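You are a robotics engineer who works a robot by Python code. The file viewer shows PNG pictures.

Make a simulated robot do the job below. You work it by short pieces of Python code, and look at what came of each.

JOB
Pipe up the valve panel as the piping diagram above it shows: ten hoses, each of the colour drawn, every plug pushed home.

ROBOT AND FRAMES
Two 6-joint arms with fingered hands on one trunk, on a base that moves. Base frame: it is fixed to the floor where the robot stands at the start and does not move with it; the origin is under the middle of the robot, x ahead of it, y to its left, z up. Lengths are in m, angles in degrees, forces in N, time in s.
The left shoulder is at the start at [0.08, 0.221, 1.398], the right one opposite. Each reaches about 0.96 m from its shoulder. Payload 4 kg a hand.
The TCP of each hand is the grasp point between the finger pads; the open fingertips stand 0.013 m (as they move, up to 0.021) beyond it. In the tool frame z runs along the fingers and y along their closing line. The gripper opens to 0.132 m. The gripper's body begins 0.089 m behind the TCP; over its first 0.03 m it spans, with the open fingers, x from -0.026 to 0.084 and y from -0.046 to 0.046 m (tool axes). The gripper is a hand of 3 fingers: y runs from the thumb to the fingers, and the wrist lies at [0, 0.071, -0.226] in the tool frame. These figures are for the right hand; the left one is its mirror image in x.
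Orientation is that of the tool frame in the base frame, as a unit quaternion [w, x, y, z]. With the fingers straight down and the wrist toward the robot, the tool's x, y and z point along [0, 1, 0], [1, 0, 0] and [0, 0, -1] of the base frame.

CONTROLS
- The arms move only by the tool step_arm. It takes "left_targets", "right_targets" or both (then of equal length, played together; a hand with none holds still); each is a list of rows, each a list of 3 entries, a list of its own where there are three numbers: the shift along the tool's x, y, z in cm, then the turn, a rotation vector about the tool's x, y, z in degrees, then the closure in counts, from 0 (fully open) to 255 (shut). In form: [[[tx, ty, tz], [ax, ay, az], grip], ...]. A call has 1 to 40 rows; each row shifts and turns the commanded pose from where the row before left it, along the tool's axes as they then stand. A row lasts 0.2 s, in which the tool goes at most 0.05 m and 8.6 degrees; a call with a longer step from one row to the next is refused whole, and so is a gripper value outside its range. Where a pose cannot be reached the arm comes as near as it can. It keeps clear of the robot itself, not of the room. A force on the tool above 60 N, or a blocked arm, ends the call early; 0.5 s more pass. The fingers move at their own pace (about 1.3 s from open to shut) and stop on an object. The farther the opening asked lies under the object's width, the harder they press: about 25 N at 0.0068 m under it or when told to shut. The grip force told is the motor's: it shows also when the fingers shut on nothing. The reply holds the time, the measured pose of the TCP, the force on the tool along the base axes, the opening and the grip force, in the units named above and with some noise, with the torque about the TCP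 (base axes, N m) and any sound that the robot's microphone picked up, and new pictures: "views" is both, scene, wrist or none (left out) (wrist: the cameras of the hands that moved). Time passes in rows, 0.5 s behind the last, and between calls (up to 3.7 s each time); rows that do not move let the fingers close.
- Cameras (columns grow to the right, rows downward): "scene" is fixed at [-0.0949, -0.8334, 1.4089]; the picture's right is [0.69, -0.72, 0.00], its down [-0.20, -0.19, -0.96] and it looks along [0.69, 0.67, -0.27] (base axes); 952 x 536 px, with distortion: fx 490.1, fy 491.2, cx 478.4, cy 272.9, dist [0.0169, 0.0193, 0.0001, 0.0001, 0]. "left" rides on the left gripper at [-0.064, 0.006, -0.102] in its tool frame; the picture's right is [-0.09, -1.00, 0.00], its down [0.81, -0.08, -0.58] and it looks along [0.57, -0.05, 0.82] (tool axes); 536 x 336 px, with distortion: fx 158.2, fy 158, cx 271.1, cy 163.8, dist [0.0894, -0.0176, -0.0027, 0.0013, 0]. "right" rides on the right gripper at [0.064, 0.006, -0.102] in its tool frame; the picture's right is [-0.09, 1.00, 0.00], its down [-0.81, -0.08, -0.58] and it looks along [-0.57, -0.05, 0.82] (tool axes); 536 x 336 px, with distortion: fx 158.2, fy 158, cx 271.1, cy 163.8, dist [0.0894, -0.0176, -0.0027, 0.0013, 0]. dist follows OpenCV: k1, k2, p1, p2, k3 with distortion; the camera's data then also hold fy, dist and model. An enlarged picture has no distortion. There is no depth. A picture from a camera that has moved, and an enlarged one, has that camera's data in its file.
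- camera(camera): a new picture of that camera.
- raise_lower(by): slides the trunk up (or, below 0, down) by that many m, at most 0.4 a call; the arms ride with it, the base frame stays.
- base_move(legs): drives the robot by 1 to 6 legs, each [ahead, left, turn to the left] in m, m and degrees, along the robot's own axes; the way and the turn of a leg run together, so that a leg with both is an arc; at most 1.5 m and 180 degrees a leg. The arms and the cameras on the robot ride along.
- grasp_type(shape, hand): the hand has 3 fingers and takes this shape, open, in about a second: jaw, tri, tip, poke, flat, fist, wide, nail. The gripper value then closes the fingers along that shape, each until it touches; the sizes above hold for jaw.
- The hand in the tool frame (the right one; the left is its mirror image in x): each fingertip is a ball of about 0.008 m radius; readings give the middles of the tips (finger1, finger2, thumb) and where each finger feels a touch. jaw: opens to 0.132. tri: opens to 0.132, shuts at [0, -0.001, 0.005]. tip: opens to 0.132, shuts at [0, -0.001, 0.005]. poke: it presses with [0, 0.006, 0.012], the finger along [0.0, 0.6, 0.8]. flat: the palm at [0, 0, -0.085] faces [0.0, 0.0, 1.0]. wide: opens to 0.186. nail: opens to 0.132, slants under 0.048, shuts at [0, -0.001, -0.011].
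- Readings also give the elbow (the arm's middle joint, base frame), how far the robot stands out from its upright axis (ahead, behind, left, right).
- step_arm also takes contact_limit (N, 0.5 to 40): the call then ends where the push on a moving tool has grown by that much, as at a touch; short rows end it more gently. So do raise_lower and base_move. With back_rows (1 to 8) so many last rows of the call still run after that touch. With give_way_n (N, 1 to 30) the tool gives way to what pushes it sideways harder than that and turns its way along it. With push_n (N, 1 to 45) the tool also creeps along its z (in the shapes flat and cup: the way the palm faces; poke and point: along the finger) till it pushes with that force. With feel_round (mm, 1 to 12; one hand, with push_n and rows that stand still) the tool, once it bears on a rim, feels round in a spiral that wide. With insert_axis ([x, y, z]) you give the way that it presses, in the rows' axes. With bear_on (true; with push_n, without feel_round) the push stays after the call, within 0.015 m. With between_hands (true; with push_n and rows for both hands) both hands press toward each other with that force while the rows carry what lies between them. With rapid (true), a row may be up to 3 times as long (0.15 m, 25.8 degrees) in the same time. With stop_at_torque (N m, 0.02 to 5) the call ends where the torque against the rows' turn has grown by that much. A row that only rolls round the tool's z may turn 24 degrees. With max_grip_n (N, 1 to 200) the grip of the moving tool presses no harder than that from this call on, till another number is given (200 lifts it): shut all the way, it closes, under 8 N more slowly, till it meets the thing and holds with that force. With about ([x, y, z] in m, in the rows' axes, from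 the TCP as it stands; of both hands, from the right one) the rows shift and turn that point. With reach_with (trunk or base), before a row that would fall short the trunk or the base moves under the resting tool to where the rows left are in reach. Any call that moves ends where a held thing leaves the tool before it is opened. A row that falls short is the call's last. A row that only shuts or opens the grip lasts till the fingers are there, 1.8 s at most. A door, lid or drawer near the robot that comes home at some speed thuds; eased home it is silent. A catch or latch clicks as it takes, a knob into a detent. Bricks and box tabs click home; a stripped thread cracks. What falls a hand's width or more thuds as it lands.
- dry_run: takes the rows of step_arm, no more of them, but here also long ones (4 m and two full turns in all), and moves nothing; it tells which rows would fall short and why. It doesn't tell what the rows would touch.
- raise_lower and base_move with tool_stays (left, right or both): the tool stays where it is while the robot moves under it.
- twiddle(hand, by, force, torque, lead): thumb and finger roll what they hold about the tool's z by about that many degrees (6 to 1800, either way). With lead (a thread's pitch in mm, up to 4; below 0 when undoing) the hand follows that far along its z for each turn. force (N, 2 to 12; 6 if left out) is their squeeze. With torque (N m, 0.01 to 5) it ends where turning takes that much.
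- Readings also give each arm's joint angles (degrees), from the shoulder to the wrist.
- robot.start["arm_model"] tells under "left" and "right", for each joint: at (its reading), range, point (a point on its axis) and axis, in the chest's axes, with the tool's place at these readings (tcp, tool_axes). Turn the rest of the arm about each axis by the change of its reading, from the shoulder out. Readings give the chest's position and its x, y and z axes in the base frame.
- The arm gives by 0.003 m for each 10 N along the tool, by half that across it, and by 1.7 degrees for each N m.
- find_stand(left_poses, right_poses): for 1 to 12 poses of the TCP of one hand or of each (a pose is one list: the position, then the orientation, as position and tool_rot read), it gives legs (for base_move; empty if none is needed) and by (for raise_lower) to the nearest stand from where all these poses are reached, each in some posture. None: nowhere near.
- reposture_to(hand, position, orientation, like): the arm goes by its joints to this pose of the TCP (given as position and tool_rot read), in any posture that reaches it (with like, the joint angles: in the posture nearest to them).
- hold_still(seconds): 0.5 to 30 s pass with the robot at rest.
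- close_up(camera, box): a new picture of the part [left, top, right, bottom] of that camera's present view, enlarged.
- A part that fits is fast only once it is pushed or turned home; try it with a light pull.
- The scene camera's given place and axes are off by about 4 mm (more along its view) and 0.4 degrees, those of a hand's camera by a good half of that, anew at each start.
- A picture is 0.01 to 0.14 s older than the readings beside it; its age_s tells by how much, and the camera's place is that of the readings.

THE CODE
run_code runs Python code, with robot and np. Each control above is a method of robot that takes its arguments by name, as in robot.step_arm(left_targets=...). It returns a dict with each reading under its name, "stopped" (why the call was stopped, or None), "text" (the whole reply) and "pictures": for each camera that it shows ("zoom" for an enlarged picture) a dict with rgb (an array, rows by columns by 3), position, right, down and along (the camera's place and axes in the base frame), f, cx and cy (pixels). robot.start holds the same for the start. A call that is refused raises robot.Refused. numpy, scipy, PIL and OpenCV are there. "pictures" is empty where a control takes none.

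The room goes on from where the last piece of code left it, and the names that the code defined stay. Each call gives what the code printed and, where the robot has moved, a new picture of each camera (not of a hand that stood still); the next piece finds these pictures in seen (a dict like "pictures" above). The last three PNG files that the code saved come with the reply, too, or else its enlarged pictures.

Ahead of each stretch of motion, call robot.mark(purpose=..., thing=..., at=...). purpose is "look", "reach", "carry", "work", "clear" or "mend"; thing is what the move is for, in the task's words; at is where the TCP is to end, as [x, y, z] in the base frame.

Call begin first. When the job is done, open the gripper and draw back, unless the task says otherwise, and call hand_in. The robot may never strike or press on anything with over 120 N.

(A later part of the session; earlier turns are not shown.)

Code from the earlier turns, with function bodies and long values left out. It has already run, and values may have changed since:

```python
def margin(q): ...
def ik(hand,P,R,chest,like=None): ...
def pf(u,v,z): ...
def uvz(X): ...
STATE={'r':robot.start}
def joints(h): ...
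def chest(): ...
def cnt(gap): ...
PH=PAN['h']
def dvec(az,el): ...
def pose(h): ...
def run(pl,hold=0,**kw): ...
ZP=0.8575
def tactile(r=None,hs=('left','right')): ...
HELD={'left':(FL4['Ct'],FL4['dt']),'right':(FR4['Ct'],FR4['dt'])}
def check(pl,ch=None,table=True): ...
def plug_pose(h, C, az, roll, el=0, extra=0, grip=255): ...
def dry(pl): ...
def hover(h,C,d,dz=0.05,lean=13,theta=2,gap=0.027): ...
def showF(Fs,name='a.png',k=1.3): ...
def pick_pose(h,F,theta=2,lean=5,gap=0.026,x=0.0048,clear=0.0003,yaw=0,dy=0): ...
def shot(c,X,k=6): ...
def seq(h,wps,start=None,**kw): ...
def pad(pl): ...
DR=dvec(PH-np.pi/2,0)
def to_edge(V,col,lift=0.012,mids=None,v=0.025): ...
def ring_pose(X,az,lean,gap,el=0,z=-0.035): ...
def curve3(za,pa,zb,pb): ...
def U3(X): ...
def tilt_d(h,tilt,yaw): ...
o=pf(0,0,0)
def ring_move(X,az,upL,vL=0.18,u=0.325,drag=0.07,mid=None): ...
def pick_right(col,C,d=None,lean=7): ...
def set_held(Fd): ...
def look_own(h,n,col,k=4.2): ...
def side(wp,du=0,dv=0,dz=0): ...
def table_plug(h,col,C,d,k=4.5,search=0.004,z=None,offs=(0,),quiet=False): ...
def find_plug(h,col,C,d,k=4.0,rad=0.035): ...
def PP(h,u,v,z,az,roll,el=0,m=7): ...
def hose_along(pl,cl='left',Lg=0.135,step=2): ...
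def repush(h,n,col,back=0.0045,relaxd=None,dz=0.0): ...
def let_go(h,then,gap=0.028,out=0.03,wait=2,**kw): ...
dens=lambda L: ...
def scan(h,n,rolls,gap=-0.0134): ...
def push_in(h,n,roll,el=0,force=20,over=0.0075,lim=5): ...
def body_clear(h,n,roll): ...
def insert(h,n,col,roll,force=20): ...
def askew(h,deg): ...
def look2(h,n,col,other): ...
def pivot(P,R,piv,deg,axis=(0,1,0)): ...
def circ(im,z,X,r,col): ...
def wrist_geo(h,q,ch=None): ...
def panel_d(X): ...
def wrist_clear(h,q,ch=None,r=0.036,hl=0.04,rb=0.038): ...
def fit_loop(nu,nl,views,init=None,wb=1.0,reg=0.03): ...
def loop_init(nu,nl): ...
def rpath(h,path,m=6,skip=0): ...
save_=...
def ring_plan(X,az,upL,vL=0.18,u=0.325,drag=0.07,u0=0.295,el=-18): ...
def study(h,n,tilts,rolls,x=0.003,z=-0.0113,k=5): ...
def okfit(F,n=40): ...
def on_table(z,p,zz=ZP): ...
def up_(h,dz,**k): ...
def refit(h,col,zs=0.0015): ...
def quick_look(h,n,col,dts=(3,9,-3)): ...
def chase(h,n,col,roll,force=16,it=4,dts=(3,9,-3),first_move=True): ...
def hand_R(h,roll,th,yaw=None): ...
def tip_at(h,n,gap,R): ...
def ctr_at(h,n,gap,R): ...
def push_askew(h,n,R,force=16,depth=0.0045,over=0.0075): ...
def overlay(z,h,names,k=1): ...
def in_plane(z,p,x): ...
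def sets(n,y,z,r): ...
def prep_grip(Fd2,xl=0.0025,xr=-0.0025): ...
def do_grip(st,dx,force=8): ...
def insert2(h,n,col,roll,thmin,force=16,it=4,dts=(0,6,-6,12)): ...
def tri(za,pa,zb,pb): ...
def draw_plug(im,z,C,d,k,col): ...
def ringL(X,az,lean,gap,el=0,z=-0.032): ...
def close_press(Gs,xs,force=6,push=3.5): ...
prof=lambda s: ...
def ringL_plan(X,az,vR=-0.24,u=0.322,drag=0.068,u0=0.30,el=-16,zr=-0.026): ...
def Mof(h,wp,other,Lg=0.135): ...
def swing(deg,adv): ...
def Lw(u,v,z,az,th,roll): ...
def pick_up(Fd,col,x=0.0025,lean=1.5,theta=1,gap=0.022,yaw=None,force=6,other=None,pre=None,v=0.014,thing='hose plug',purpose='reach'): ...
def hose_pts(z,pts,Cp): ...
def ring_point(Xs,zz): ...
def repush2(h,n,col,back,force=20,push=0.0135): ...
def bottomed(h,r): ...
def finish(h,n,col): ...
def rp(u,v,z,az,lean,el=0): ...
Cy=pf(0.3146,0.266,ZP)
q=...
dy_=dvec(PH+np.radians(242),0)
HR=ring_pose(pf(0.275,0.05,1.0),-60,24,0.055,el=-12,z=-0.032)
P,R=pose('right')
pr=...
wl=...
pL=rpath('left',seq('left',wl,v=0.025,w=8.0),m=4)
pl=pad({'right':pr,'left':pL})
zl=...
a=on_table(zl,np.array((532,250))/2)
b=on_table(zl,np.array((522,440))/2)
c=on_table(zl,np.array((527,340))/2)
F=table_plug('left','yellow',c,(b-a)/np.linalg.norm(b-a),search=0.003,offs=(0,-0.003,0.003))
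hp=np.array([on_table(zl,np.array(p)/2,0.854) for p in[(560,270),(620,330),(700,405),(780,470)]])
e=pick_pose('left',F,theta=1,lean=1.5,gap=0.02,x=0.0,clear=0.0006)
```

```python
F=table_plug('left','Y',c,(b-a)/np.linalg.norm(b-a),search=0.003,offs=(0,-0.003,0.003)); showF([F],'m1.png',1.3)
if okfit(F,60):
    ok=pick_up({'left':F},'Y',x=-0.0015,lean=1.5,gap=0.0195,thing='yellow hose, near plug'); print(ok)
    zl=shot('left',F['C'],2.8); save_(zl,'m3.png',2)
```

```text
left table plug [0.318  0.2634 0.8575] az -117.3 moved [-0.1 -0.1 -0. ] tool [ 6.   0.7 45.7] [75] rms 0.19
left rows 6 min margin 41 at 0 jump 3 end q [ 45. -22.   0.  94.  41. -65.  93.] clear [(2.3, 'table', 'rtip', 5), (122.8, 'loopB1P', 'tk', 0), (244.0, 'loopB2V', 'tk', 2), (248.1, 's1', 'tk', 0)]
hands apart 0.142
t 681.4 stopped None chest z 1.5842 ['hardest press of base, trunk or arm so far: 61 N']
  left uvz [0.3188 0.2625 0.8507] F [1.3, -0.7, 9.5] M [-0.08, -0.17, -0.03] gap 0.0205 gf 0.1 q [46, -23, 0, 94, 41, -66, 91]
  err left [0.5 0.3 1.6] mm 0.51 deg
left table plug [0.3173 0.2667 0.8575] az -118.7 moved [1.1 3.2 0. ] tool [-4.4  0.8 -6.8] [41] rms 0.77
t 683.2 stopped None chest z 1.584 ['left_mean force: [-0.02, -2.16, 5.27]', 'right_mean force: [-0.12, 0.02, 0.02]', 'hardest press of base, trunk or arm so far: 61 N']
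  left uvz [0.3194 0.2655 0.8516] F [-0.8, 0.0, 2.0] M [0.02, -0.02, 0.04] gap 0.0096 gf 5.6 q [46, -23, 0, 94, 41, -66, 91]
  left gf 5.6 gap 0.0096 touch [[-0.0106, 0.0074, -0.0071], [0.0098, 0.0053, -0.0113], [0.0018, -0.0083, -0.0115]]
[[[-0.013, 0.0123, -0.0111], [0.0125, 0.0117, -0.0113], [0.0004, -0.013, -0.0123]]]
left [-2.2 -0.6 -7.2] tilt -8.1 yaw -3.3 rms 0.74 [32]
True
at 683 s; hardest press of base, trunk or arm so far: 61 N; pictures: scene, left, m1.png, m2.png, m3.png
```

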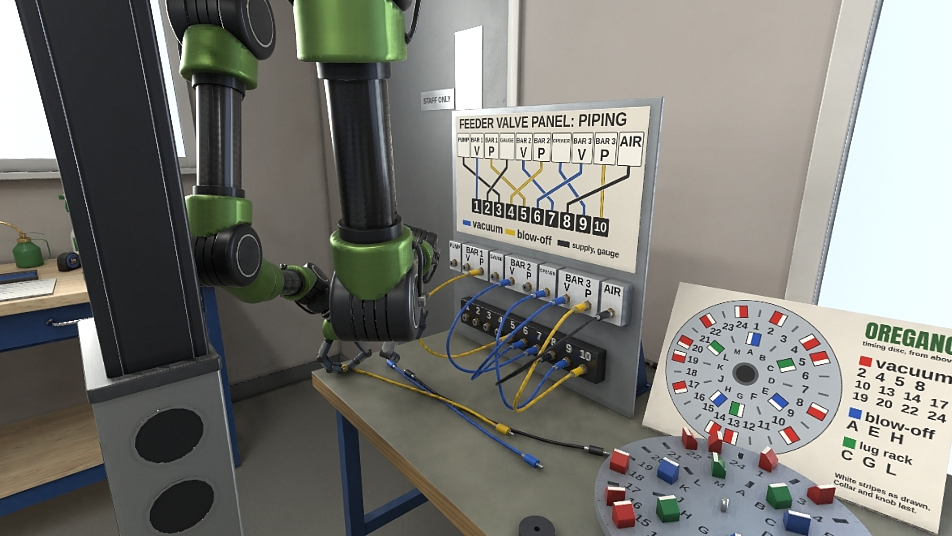

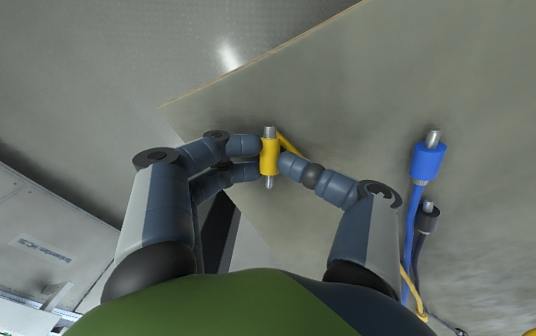

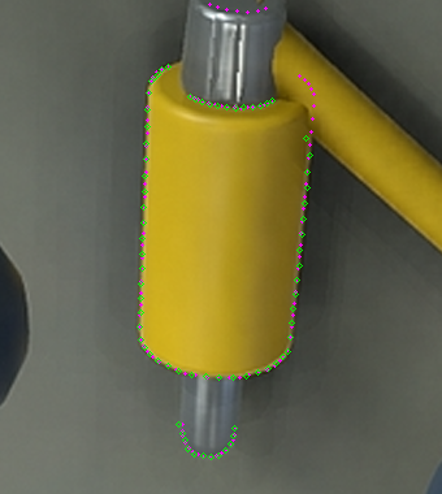

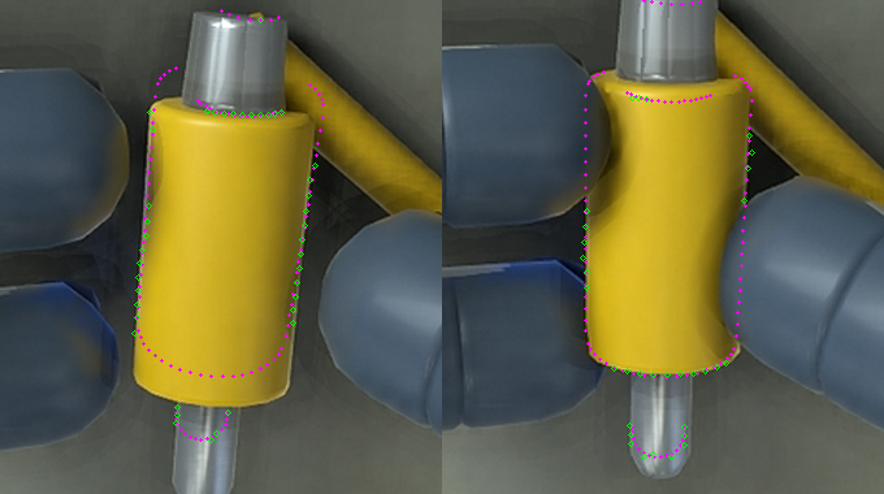

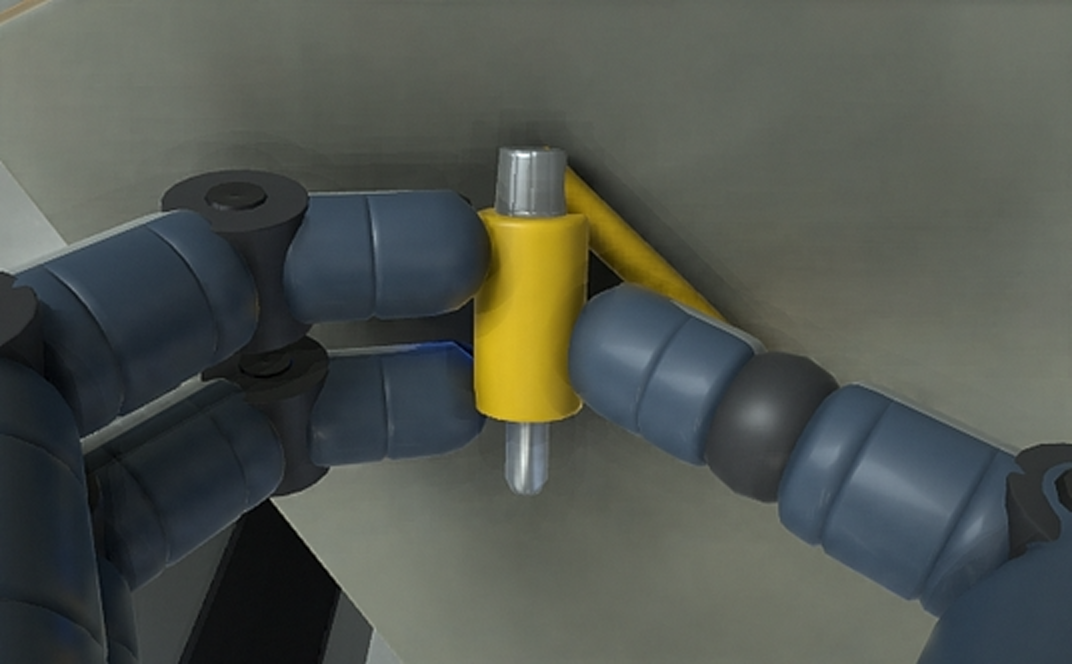

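```python
HELD['left']=(np.array([-0.001,0,-0.0085]),tilt_d('left',1,0))
def LP(u,v,z,az,roll,el=0): return plug_pose('left',pf(u,v,z),az,roll,el=el)
wl=[LP(0.321,0.266,0.861,232,2),LP(0.327,0.268,0.864,190,4),LP(0.327,0.266,0.865,150,8),LP(0.325,0.262,0.866,116,12,2)]
pl={'left':rpath('left',seq('left',wl,v=0.02,w=8,ramp=1),m=3)}; check(pl)
if dry(pl):
    robot.mark(purpose='carry',thing='yellow hose, near plug',at=wl[-1][0].round(3).tolist())
    r=run(pl); tactile(hs=['left']); G=refit('left','Y'); showF([G],'m2.png',1.4)
```

```text
left rows 17 min margin 10 at 12 jump 6 end q [  27.  -17.    0.   93.   -3. -104.    0.] clear [(4.7, 'table', 'rtip', 0), (105.1, 'loopB1P', 'cam', 14), (207.0, 'loopB2V', 'cam', 17), (230.4, 'pB1P', 'wrist', 17)]
hands apart 0.106
t 687.2 stopped None chest z 1.584 ['hardest press of base, trunk or arm so far: 61 N']
  left uvz [0.3234 0.2653 0.859 ] F [-0.4, 0.4, -0.8] M [0.02, 0.0, -0.01] gap 0.0095 gf 6.1 q [27, -17, 0, 93, -3, -104, 0]
  err left [0.8 1.1 1.2] mm 0.47 deg
  left gf 6.1 gap 0.0095 touch [[-0.0128, 0.0069, -0.0055], [0.01, 0.0064, -0.011], [0.0009, -0.007, -0.0108]]
left [-2.3 -0.5 -6.4] tilt -4.3 yaw -3.4 rms 0.59 [32]
at 687 s; hardest press of base, trunk or arm so far: 61 N; pictures: scene, left, m2.png
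```

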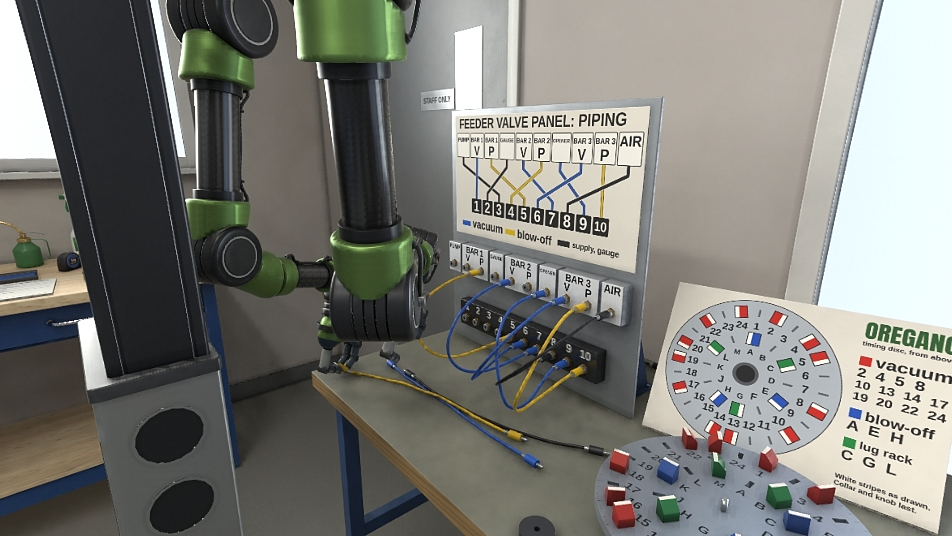

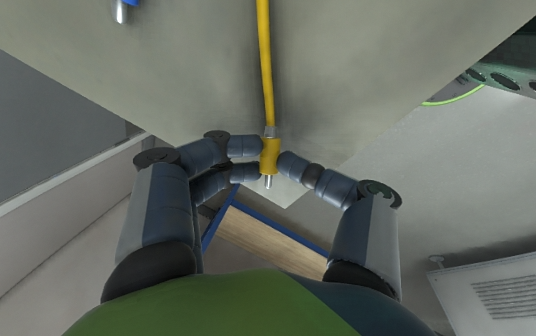

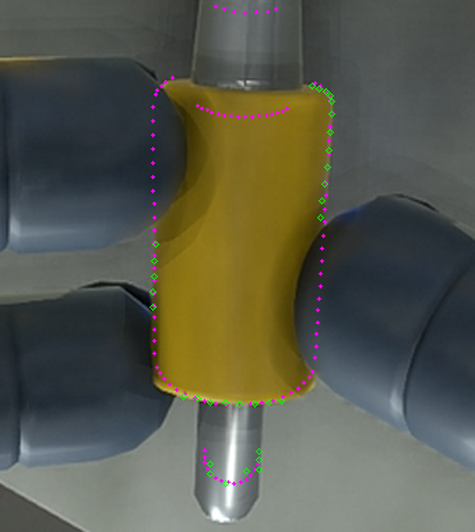

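```python
d116=dvec(PH+np.radians(112),0); Cn=pf(0.325,0.262,ZP)
e=pick_pose('left',dict(C=Cn,d=d116),theta=1,lean=2,gap=0.022,x=0.001,clear=0.0016)
p=seq('left',[(e[0],e[1],255)],v=0.006,w=6,ramp=0)+[(e[0],e[1],cnt(0.022))]
pl={'left':p}; check(pl)
robot.mark(purpose='mend',thing='yellow hose, near plug',at=e[0].round(3).tolist())
r=run(pl)
F=table_plug('left','Y',Cn,d116,search=0.003,offs=(0,-0.003,0.003,-0.006)); showF([F],'m2.png',1.3)
```

```text
left rows 3 min margin 3 at 2 jump 4 end q [  27.  -10.    0.   85.   -4. -112.   -5.] clear [(3.6, 'table', 'rtip', 2), (107.2, 'loopB1P', 'cam', 2), (207.0, 'sPUMP', 'wrist', 2), (207.4, 'loopB2V', 'cam', 0)]
hands apart 0.106
t 688.7 stopped None chest z 1.584 ['hardest press of base, trunk or arm so far: 61 N']
  left uvz [0.3246 0.2611 0.8499] F [0.1, -1.1, -0.1] M [-0.01, -0.03, 0.01] gap 0.0223 gf 0.1 q [28, -11, 0, 85, -4, -112, -5]
  err left [-0.4 -0.2 -0.5] mm 0.38 deg
left table plug [0.3271 0.2604 0.8574] az 119.0 moved [-2.3 -1.4 -0.1] tool [ 0.3 -2.3 -7.6] [85] rms 0.55
at 689 s; hardest press of base, trunk or arm so far: 61 N; pictures: scene, left, m2.png
```

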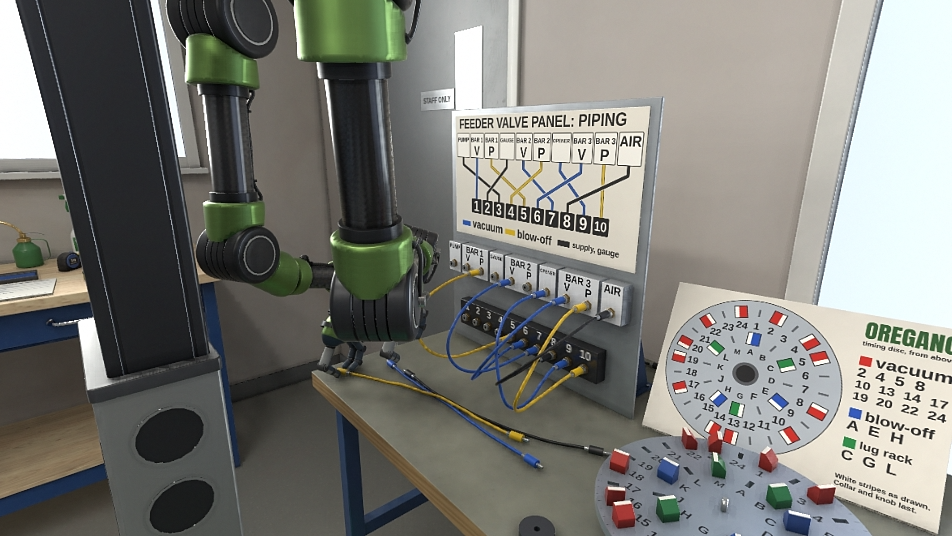

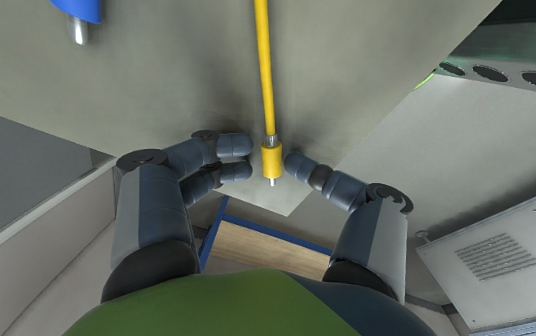

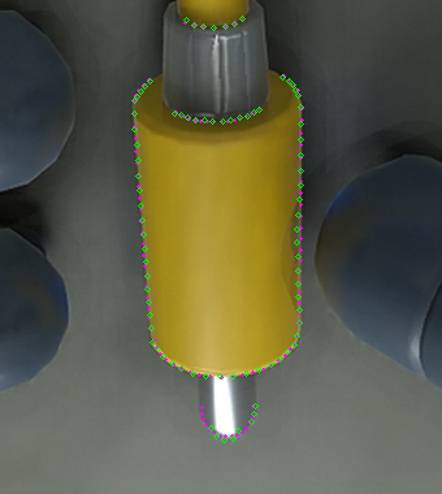

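```python
robot.mark(purpose='reach',thing='yellow hose, near plug',at=pose('left')[0].round(3).tolist())
ok=close_press({'left':F},{'left':0.002},force=6); G=refit('left','Y'); showF([G],'m3.png',1.2); print(ok)
tc=STATE['r']['left_touch']
if ok and max(t[2] for t in tc)<-0.0075:
    upL=plug_pose('left',pf(0.345,0.285,0.985),116,35,el=26)
    wl=[LP(0.328,0.262,0.875,113,6,5),LP(0.335,0.27,0.92,114,20,14),upL]
    pl={'left':rpath('left',seq('left',wl,v=0.022,ramp=1),m=4)}; check(pl)
    if dry(pl):
        robot.mark(purpose='carry',thing='yellow hose, near plug',at=upL[0].round(3).tolist())
        r=run(pl); tactile(hs=['left'])
        za=shot('right',pf(0.25,0.07,0.89),1.6); save_(za,'m1.png',2)
        zs=shot('scene',pf(0.25,0.04,0.91),2.4); save_(zs,'m2.png',1.3)
```

```text
t 690.6 stopped None chest z 1.584 ['left_mean force: [-0.73, -0.18, 3.03]', 'right_mean force: [0.08, -0.04, -0.1]', 'hardest press of base, trunk or arm so far: 61 N']
  left uvz [0.3265 0.2588 0.8484] F [1.4, -0.2, 2.7] M [-0.01, -0.01, -0.02] gap 0.012 gf 6.2 q [27, -12, 0, 85, -4, -111, -5]
  left gf 6.2 gap 0.012 touch [[-0.0093, 0.0072, -0.0108], [0.0108, 0.006, -0.012], [-0.0012, -0.0081, -0.0102]]
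[[[-0.0123, 0.0125, -0.0113], [0.0121, 0.0132, -0.0109], [-0.0002, -0.0136, -0.0125]]]
left [ 2.8 -0.2 -8.6] tilt 0.3 yaw -2.7 rms 0.34 [56]
True
left rows 8 min margin 4 at 0 jump 7 end q [  5. -33.   0. 118. -24. -99.  20.] clear [(1.8, 'table', 'rtip', 0), (105.8, 'loopB1P', 'cam', 2), (198.8, 'loopB2V', 'cam', 3), (207.4, 'pB1P', 'wrist', 1)]
hands apart 0.055
t 692.7 stopped None chest z 1.584 ['hardest press of base, trunk or arm so far: 61 N']
  left uvz [0.3406 0.2869 0.9776] F [0.1, -0.5, 0.3] M [-0.01, 0.01, 0.01] gap 0.0117 gf 5.8 q [4, -34, 0, 118, -24, -99, 20]
  err left [ 0.  -0.8  0.2] mm 0.20 deg
  left gf 5.8 gap 0.0117 touch [[-0.01, 0.0073, -0.0114], [0.0115, 0.0068, -0.0102], [0.0002, -0.0074, -0.0119]]
at 693 s; hardest press of base, trunk or arm so far: 61 N; pictures: scene, left, m3.png, m1.png, m2.png
```

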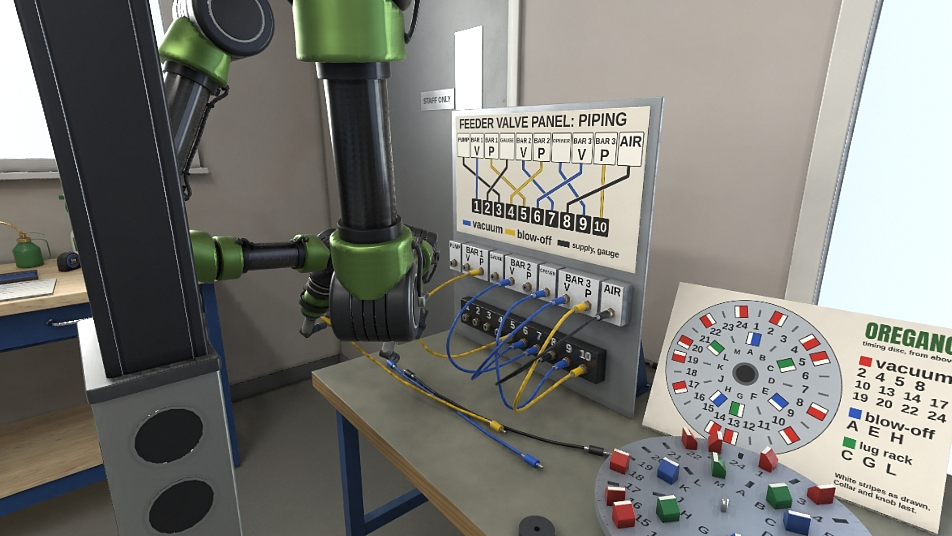

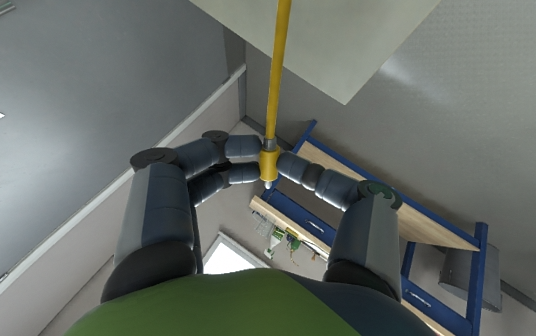

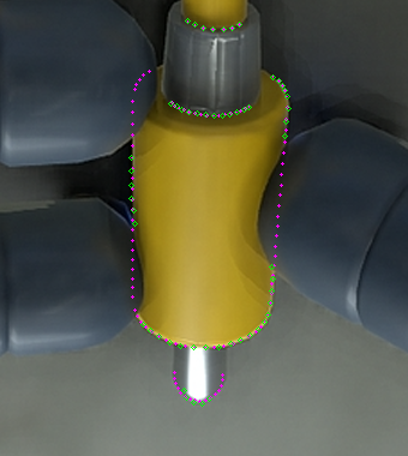

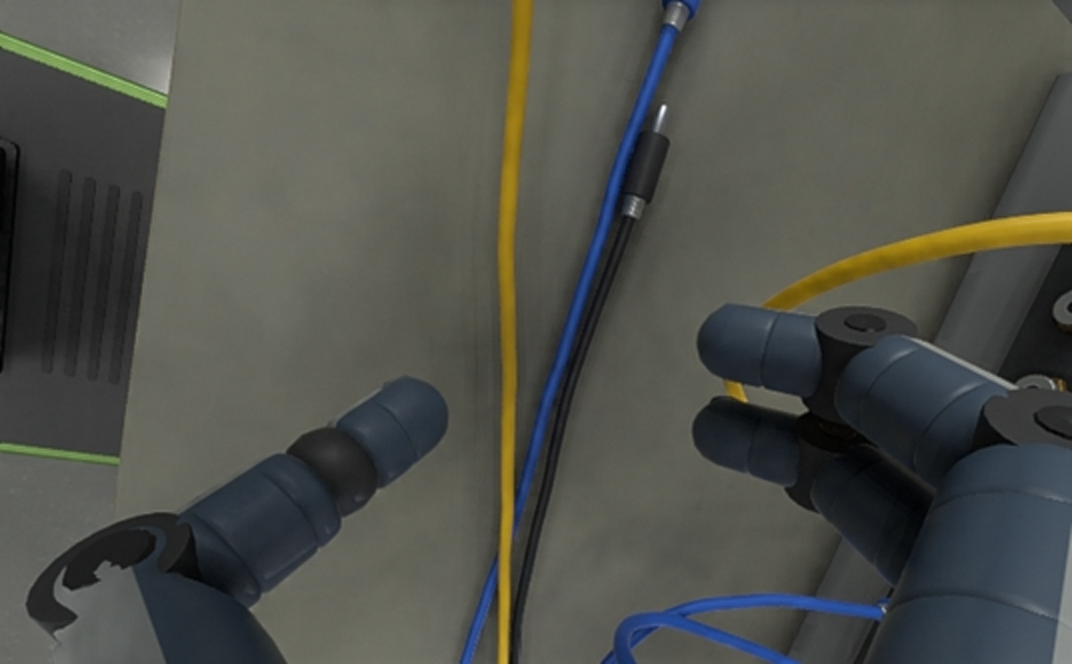

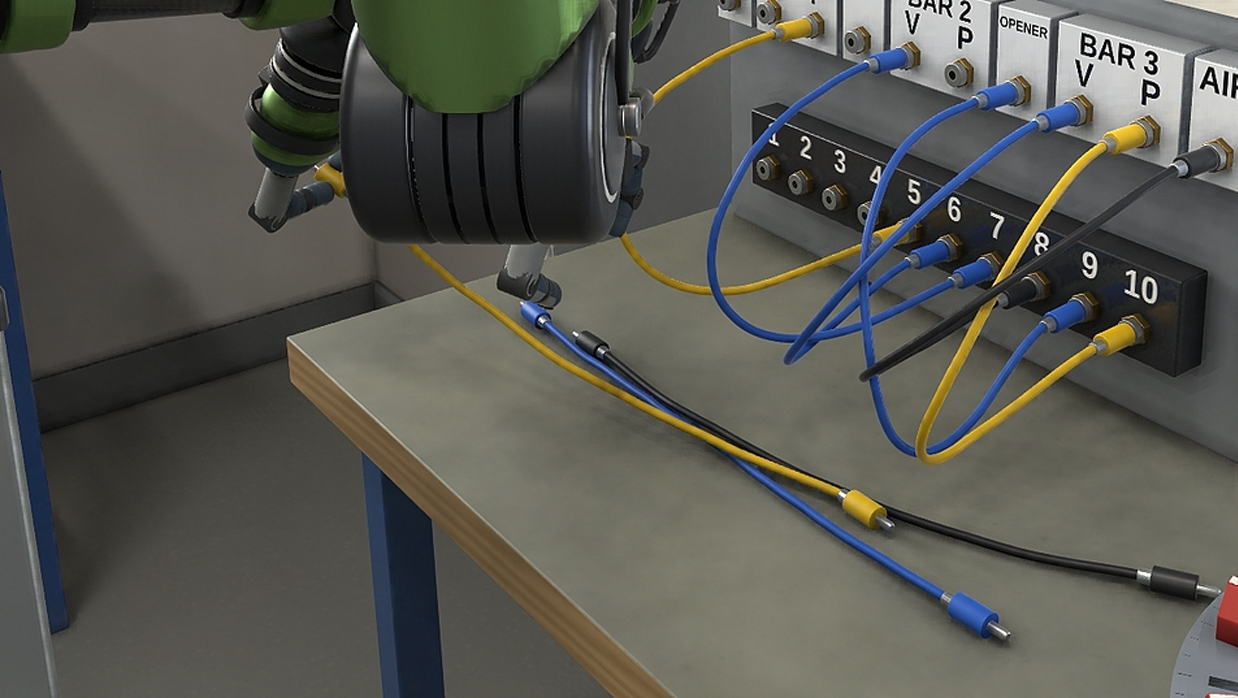

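```python
pa=np.array([(523,10),(517,100),(510,180),(506,260),(509,350),(509,450),(505,560)])/2
pb=np.array([(415,247),(460,287),(510,326),(560,361),(620,394),(700,433),(780,468),(840,493)])/1.3
Xs=curve3(za,pa,zs,pb)
X,az=ring_point(Xs,0.897)
pl,p2,at,wr=ring_plan(X,az,upL,zr=-0.024); print(uvz(at[0]), dry(pl))
```

```text
[0.286  0.155  0.9068] 0.3
[0.2794 0.1348 0.8998] 0.3
[0.2729 0.1134 0.892 ] 0.2
[0.2647 0.0883 0.8851] 0.3
[0.2505 0.0552 0.8755] 0.3
[0.2343 0.0101 0.8674] 0.4
[ 0.2165 -0.0497  0.8616] 0.2
ring [0.2771 0.1274 0.897 ] -73.20882679468303
right rows 8 min margin 9 at 0 jump 6 end q [-53.  13.   0.  62.  26. -82.  28.] clear [(10.6, 'loopB1P', 'fk', 5), (23.6, 'table', 'ttip', 7), (58.3, 'loopB2V', 'fk', 0), (138.8, 'loopB3V', 'ftip', 0)]
left rows 8 min margin 15 at 0 jump 1 end q [   4.  -33.    0.  118.  -24. -100.   20.] clear [(121.2, 'table', 'tdj', 0), (143.0, 'loopB1P', 'cam', 0), (214.3, 'loopB2V', 'cam', 0), (281.2, 'pB1P', 'rk', 0)]
hands apart 0.016
left rows 28 min margin 11 at 17 jump 5 end q [  22.  -18.    0.   92.  -12. -102.  -20.] clear [(4.9, 'table', 'ttip', 18), (80.8, 'loopB1P', 'wrist', 18), (155.9, 'loopB2V', 'wrist', 18), (205.4, 'pB1P', 'wrist', 18)]
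right rows 28 min margin 9 at 21 jump 32 end q [ -23.  -20.    0.  101.    9. -105.   24.] clear [(6.9, 'table', 'ttip', 18), (18.2, 'loopB1P', 'fk', 2), (27.9, 'loopB2V', 'fk', 6), (58.1, 'loopB3P', 'fk', 23)]
hands apart 0.019
[0.2713 0.1364 0.8756] True
at 693 s; hardest press of base, trunk or arm so far: 61 N; pictures: scene
```

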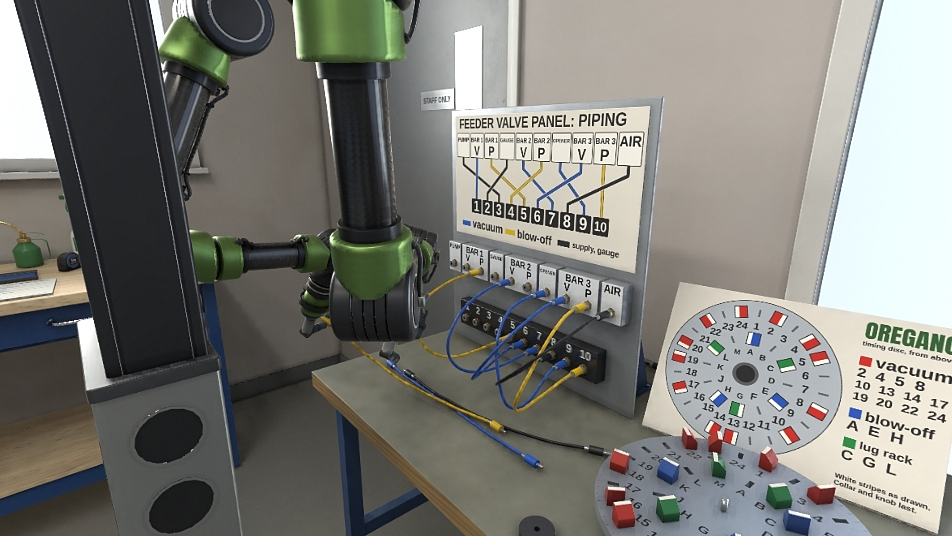

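```python
X,az=ring_point(Xs,0.895); X=X+pf(0.009,0,0)-o
pl,p2,at,wr=ring_plan(X,az-3,upL,zr=-0.024,u0=0.305)
robot.mark(purpose='reach',thing='yellow hose, ring round it',at=at[0].round(3).tolist())
r=run(pl); tactile()
za=shot('right',X,1.8); save_(za,'m1.png',1.6)
```

```text
ring [0.2756 0.1223 0.8951] -73.26053148103792
right rows 8 min margin 9 at 0 jump 6 end q [-54.  11.   0.  64.  27. -81.  32.] clear [(16.5, 'loopB1P', 'fk', 5), (21.7, 'table', 'ttip', 7), (58.3, 'loopB2V', 'fk', 0), (138.8, 'loopB3V', 'ftip', 0)]
left rows 8 min margin 15 at 0 jump 1 end q [   4.  -33.    0.  118.  -24. -100.   20.] clear [(121.2, 'table', 'tdj', 0), (143.0, 'loopB1P', 'cam', 0), (214.3, 'loopB2V', 'cam', 0), (281.2, 'pB1P', 'rk', 0)]
hands apart 0.015
left rows 28 min margin 11 at 17 jump 5 end q [  22.  -18.    0.   92.  -12. -102.  -20.] clear [(4.9, 'table', 'ttip', 18), (80.8, 'loopB1P', 'wrist', 18), (155.9, 'loopB2V', 'wrist', 18), (205.4, 'pB1P', 'wrist', 18)]
right rows 28 min margin 9 at 21 jump 30 end q [ -23.  -20.    0.  101.    9. -105.   24.] clear [(6.9, 'table', 'ttip', 18), (28.0, 'loopB1P', 'fk', 1), (38.5, 'loopB2V', 'fk', 6), (58.1, 'loopB3P', 'fk', 23)]
hands apart 0.017
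t 697.1 stopped None chest z 1.584 ['hardest press of base, trunk or arm so far: 61 N']
  right uvz [0.2776 0.1318 0.874 ] F [-0.4, 0.0, 0.1] M [0.01, 0.02, 0.03] gap 0.0 gf 6.7 q [-55, 10, 0, 65, 27, -81, 32]
  err right [0.7 0.7 0.4] mm 0.31 deg
  left gf 6.1 gap 0.0113 touch [[-0.0097, 0.0068, -0.0111], [0.0111, 0.0059, -0.0111], [0.0005, -0.007, -0.0119]]
  right gf 6.7 gap 0.0 touch None
at 699 s; hardest press of base, trunk or arm so far: 61 N; pictures: scene, right, m1.png
```

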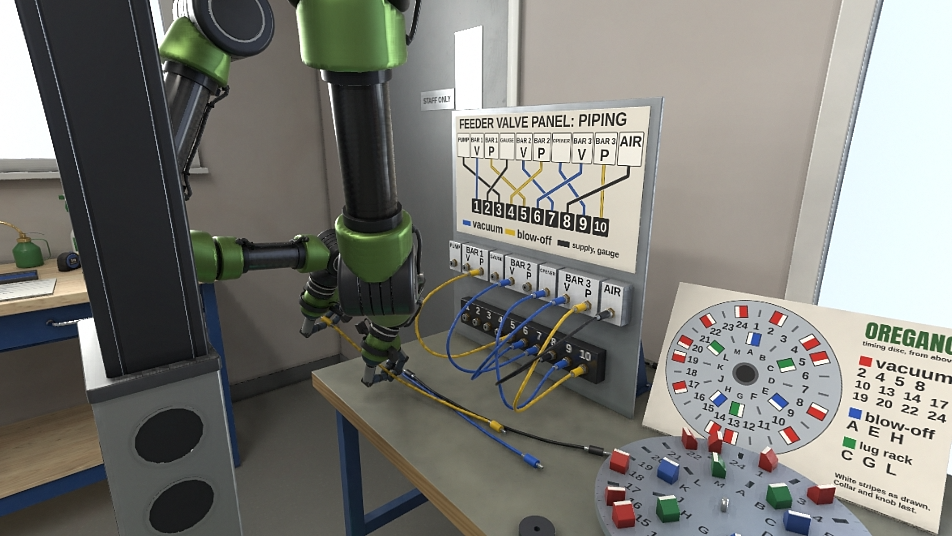

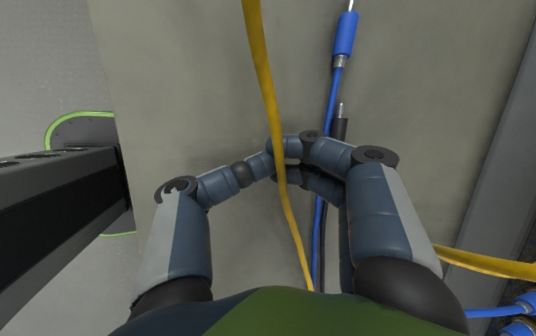

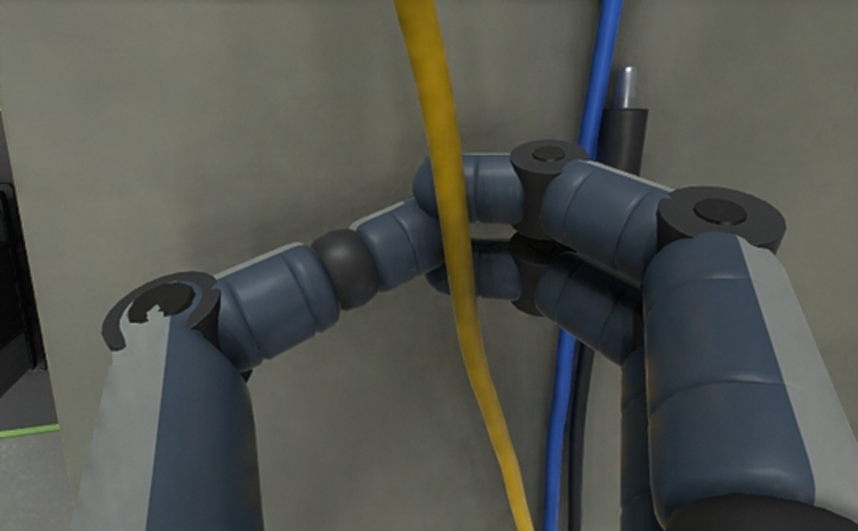

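```python
if dry(p2):
    robot.mark(purpose='carry',thing='yellow hose, far plug to the front strip',at=wr[-1][0].round(3).tolist())
    r=run(p2); tactile()
    Fr=find_plug('right','Y',pf(0.33,-0.237,ZP),DR,rad=0.04); showF([Fr],'m2.png',1.2)
    zs=shot('scene',pf(0.3,-0.05,0.88),2.2); save_(zs,'m1.png',1.2)
```

```text
t 707.8 stopped None chest z 1.5832 ['hardest press of base, trunk or arm so far: 61 N']
  left uvz [0.3293 0.2466 0.8528] F [0.0, 0.1, 0.1] M [-0.01, 0.01, 0.02] gap 0.011 gf 5.9 q [22, -18, 0, 93, -12, -102, -21]
  right uvz [ 0.3169 -0.2065  0.8901] F [0.1, -0.3, -0.4] M [-0.02, 0.02, -0.01] gap 0.0794 gf 0.1 q [-24, -21, 0, 101, 9, -105, 25]
  err left [-0.7 -0.7 -0.8] mm 0.14 deg
  err right [ 0.7 -0.3 -0.7] mm 0.27 deg
  left gf 5.9 gap 0.011 touch [[-0.0104, 0.0065, -0.0117], [0.0108, 0.0068, -0.0111], [0.0005, -0.0076, -0.0122]]
  right gf 0.1 gap 0.0794 touch None
right table plug [ 0.3443 -0.2369  0.8575] az -69.0 moved [-0.6  3.4  0. ] tool [-29.5 -34.6  25.9] [85] rms 0.38
at 708 s; hardest press of base, trunk or arm so far: 61 N; pictures: scene, right, left, m2.png, m1.png
```

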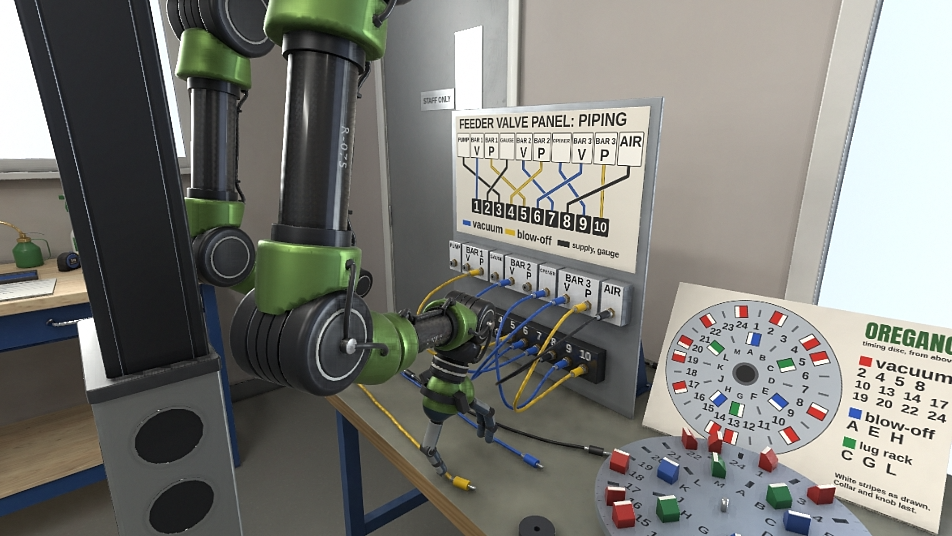

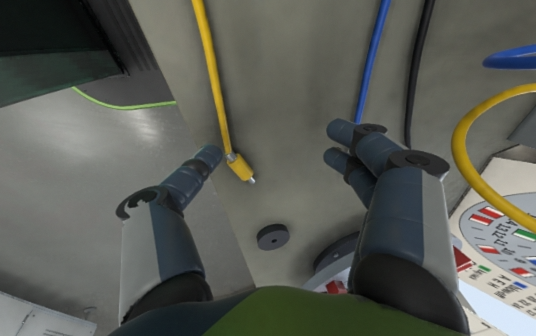

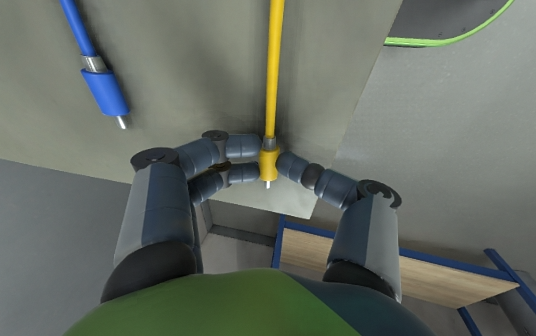

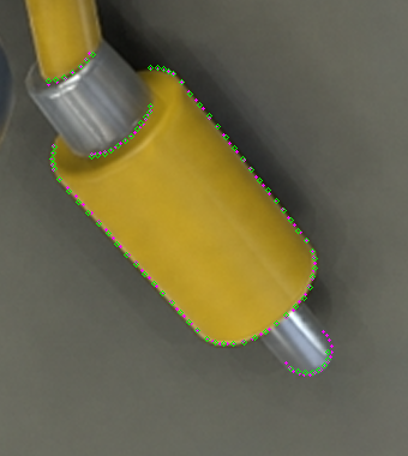

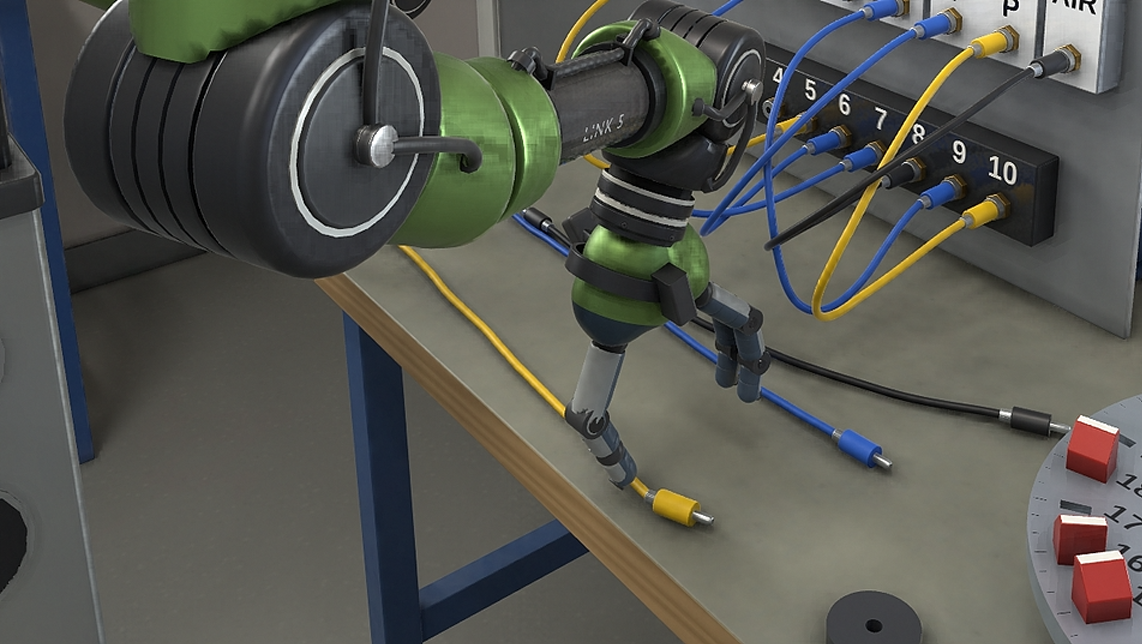

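```python
study('left','4',(2,6,10,14),(52,60,66,72),z=-0.0095,k=4)
print(); study('right','B2P',(0,3,6),(0,4,8,12),k=4)
```

```text
2 52 m 41 [(7.4, 'lowblock', 'body1'), (8.6, 's3', 'tm'), (9.4, 's2', 'tp'), (21.4, 's5', 'fd')] (-14.7, 'sB1V', 'wball')
2 60 m 42 [(6.8, 'lowblock', 'body1'), (6.9, 's2', 'troot'), (10.9, 's3', 'tp'), (20.5, 's1', 'body1')] (-14.5, 'sB1V', 'wball')
2 66 m 32 [(2.2, 's2', 'body1'), (6.8, 'lowblock', 'body1'), (12.1, 's1', 'body1'), (12.9, 's3', 'tp')] (-6.5, 'sB1V', 'wball')
2 72 no ik
6 52 m 43 [(9.4, 'lowblock', 'fdj'), (10.2, 's3', 'tm'), (12.5, 's2', 'tp'), (21.3, 'p5', 'rd')] (-2.6, 'pB1P', 'wball')
6 60 m 45 [(9.4, 'lowblock', 'fdj'), (12.2, 's2', 'troot'), (13.5, 's3', 'tp'), (23.6, 'p5', 'rtip')] (-1.5, 'sB1V', 'wball')
6 66 m 40 [(7.1, 's2', 'body1'), (9.4, 'lowblock', 'fdj'), (15.3, 's3', 'tp'), (16.3, 's1', 'body1')] (0.0, 'sB1V', 'wcyl')
6 72 m 28 [(3.0, 's2', 'body1'), (9.4, 'lowblock', 'fdj'), (10.6, 's1', 'body1'), (17.8, 's3', 'tp')] (0.0, 'sPUMP', 'wcyl')
10 52 m 45 [(9.9, 'lowblock', 'fdj'), (11.9, 's3', 'tm'), (15.7, 's2', 'tp'), (20.2, 'p5', 'rd')] (-1.0, 'pB1P', 'wball')
10 60 m 47 [(9.9, 'lowblock', 'fdj'), (14.7, 's3', 'tdj'), (17.5, 's2', 'troot'), (22.6, 'p5', 'rtip')] (10.7, 'sB1V', 'wball')
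10 66 m 45 [(9.9, 'lowblock', 'fdj'), (12.5, 's2', 'body1'), (17.1, 's3', 'tdj'), (21.4, 's1', 'body1')] (11.0, 'sB1V', 'wcyl')
10 72 m 36 [(9.2, 's2', 'body1'), (9.9, 'lowblock', 'fdj'), (16.5, 's1', 'body1'), (19.8, 's3', 'tdj')] (10.5, 'sPUMP', 'wcyl')
14 52 m 47 [(10.4, 'lowblock', 'ftip'), (13.0, 's3', 'tdj'), (19.1, 'p5', 'rd'), (19.1, 's2', 'tp')] (2.8, 'pB1P', 'wball')
14 60 m 49 [(10.4, 'lowblock', 'ftip'), (15.7, 's3', 'tdj'), (21.2, 's2', 'tp'), (21.5, 'p5', 'rtip')] (21.5, 'pB1P', 'wball')
14 66 m 50 [(10.4, 'lowblock', 'ftip'), (18.1, 's3', 'tdj'), (18.2, 's2', 'body1'), (22.9, 'p5', 'rtip')] (24.6, 'sB1V', 'wcyl')
14 72 m 42 [(10.4, 'lowblock', 'ftip'), (15.6, 's2', 'body1'), (20.7, 's3', 'tdj'), (22.8, 's1', 'body1')] (25.7, 'sPUMP', 'wcyl')

0 0 m 3 [(0.7, 'sB2V', 'fm1'), (1.1, 'pB2V', 'fm1'), (6.3, 'upblock', 'fp'), (6.6, 'loopB2V', 'rm1')] (9.6, 'plate', 'wcyl')
0 4 m 3 [(3.3, 'sB2V', 'fm1'), (3.9, 'pB2V', 'fm1'), (5.1, 'pOPEN', 'tm'), (6.3, 'upblock', 'fp')] (9.9, 'plate', 'wcyl')
0 8 m 4 [(1.6, 'pOPEN', 'tm'), (5.2, 'sB2V', 'fdj'), (6.0, 'pB2V', 'fdj'), (6.3, 'upblock', 'fp')] (10.2, 'plate', 'wcyl')
0 12 m 5 [(-1.9, 'pOPEN', 'tm'), (6.3, 'sOPEN', 'tm'), (6.3, 'upblock', 'fp'), (6.9, 'sB2V', 'fdj')] (10.4, 'plate', 'wcyl')
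3 0 m 3 [(1.3, 'sB2V', 'fm1'), (1.4, 'pB2V', 'rm1'), (5.9, 'loopB2V', 'rm1'), (8.1, 'upblock', 'fk')] (21.2, 'plate', 'wcyl')
3 4 m 4 [(3.9, 'sB2V', 'fm1'), (4.0, 'pB2V', 'rm1'), (4.9, 'pOPEN', 'tm'), (8.1, 'upblock', 'fk')] (21.5, 'plate', 'wcyl')
3 8 m 5 [(1.4, 'pOPEN', 'tm'), (5.6, 'sB2V', 'fdj'), (6.2, 'pB2V', 'rdj'), (8.1, 'upblock', 'fk')] (21.6, 'plate', 'wcyl')
3 12 m 6 [(-2.0, 'pOPEN', 'tm'), (7.3, 'sB2V', 'fdj'), (7.4, 'sOPEN', 'tm'), (7.8, 'pB2V', 'rdj')] (21.8, 'plate', 'wcyl')
6 0 m 4 [(1.0, 'pB2V', 'rm1'), (1.9, 'sB2V', 'fm1'), (5.2, 'loopB2V', 'rm1'), (8.2, 'pOPEN', 'tm')] (32.7, 'plate', 'wcyl')
6 4 m 5 [(3.5, 'pB2V', 'rm1'), (4.4, 'sB2V', 'fdj'), (4.7, 'pOPEN', 'tm'), (7.8, 'loopB2V', 'rm1')] (32.9, 'plate', 'wcyl')
6 8 m 6 [(1.2, 'pOPEN', 'tm'), (5.8, 'pB2V', 'rdj'), (5.9, 'sB2V', 'fdj'), (9.2, 'upblock', 'fdj')] (33.1, 'plate', 'wcyl')
6 12 m 7 [(-2.2, 'pOPEN', 'tm'), (7.3, 'pB2V', 'rdj'), (7.7, 'sB2V', 'fdj'), (8.5, 'sOPEN', 'tm')] (33.2, 'plate', 'wcyl')
at 708 s; hardest press of base, trunk or arm so far: 61 N; pictures: none, as the robot has not moved
```

```python
ok=pick_up({'right':Fr},'Y',x=0.002,lean=3,thing='yellow hose, far plug'); print(ok)
if ok:
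    Fd=to_edge({'left':0.180,'right':0.180-0.487},'Y',lift=0.005)
    if Fd: showF(list(Fd.values()),'m1.png')
```

```text
right rows 8 min margin 3 at 4 jump 7 end q [ -20.  -17.    0.   90.   -2. -110.   -1.] clear [(2.9, 'table', 'ttip', 7), (57.5, 'loopB3P', 'fk', 0), (63.1, 'loopAIR', 'wrist', 7), (80.0, 'loopOPEN', 'rk', 0)]
hands apart 0.280
t 710.0 stopped None chest z 1.5833 ['hardest press of base, trunk or arm so far: 61 N']
  right uvz [ 0.3446 -0.2333  0.8494] F [0.7, -0.8, 0.8] M [0.01, 0.0, -0.01] gap 0.0232 gf 0.1 q [-20, -17, 0, 90, -1, -110, 0]
  err right [-0.2  1.7 -0.3] mm 0.33 deg
right table plug [ 0.3446 -0.2365  0.8576] az -68.6 moved [-0.3  0.4  0.1] tool [-3.2 -0.7 -8.2] [85] rms 0.63
t 711.9 stopped None chest z 1.5832 ['left_mean force: [-0.09, -0.13, -0.05]', 'right_mean force: [-0.09, 0.15, 2.32]', 'hardest press of base, trunk or arm so far: 61 N']
  right uvz [ 0.345  -0.2349  0.8485] F [-1.2, 0.0, 0.9] M [-0.01, 0.03, 0.03] gap 0.0117 gf 5.9 q [-20, -17, 0, 90, -1, -110, -1]
  right gf 5.9 gap 0.0117 touch [[0.0107, 0.0069, -0.0109], [-0.0119, 0.0073, -0.0118], [0.0016, -0.0085, -0.0098]]
[[[0.0118, 0.0128, -0.0114], [-0.0124, 0.0145, -0.0103], [0.0001, -0.0145, -0.0126]]]
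right [ -1.    0.8 -10.5] tilt 2.3 yaw 0.1 rms 0.67 [61]
True
left rows 7 min margin 13 at 0 jump 4 end q [  7. -34.   0. 101.  -4. -83.  -4.] clear [(4.0, 'table', 'ttip', 0), (109.3, 'loopB1P', 'wrist', 0), (204.2, 'loopB2V', 'cam', 3), (221.0, 'pB1P', 'wrist', 0)]
right rows 7 min margin 5 at 0 jump 5 end q [  1. -34.   0. 101.  -2. -83.   2.] clear [(1.6, 'table', 'ttip', 0), (63.3, 'loopAIR', 'wrist', 0), (71.7, 'disc', 'fk', 7), (71.7, 'loopB3P', 'wrist', 0)]
hands apart 0.304
t 714.6 stopped None chest z 1.5833 ['hardest press of base, trunk or arm so far: 61 N']
  left uvz [0.3728 0.1791 0.8504] F [-0.5, -1.5, 0.4] M [-0.02, 0.02, -0.02] gap 0.0104 gf 5.4 q [9, -34, 0, 101, -4, -83, -5]
  right uvz [ 0.3736 -0.3059  0.8483] F [0.7, 1.0, 4.9] M [0.04, 0.03, -0.02] gap 0.0113 gf 6.7 q [1, -34, 0, 101, -2, -83, 2]
  err left [0.4 1.3 0.3] mm 0.21 deg
  err right [-0.3  0.8  0.2] mm 0.30 deg
  left gf 5.4 gap 0.0104 touch [[-0.009, 0.0069, -0.0103], [0.011, 0.0059, -0.0106], [0.0007, -0.0077, -0.0124]]
  right gf 6.7 gap 0.0113 touch [[0.0116, 0.0066, -0.0114], [-0.0108, 0.0076, -0.01], [-0.0002, -0.006, -0.0116]]
left table plug [0.3764 0.181  0.8574] az 92.6 moved [ 0.5  0.9 -0.1] tool [ 2.4 -0.4 -7.8] [59] rms 0.52
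right table plug [ 0.3767 -0.3075  0.8575] az -90.9 moved [ 0.  -0.5 -0. ] tool [-2.2  1.  -9.5] [56] rms 0.43
at 715 s; hardest press of base, trunk or arm so far: 61 N; pictures: scene, right, left, m2.png, m1.png
```

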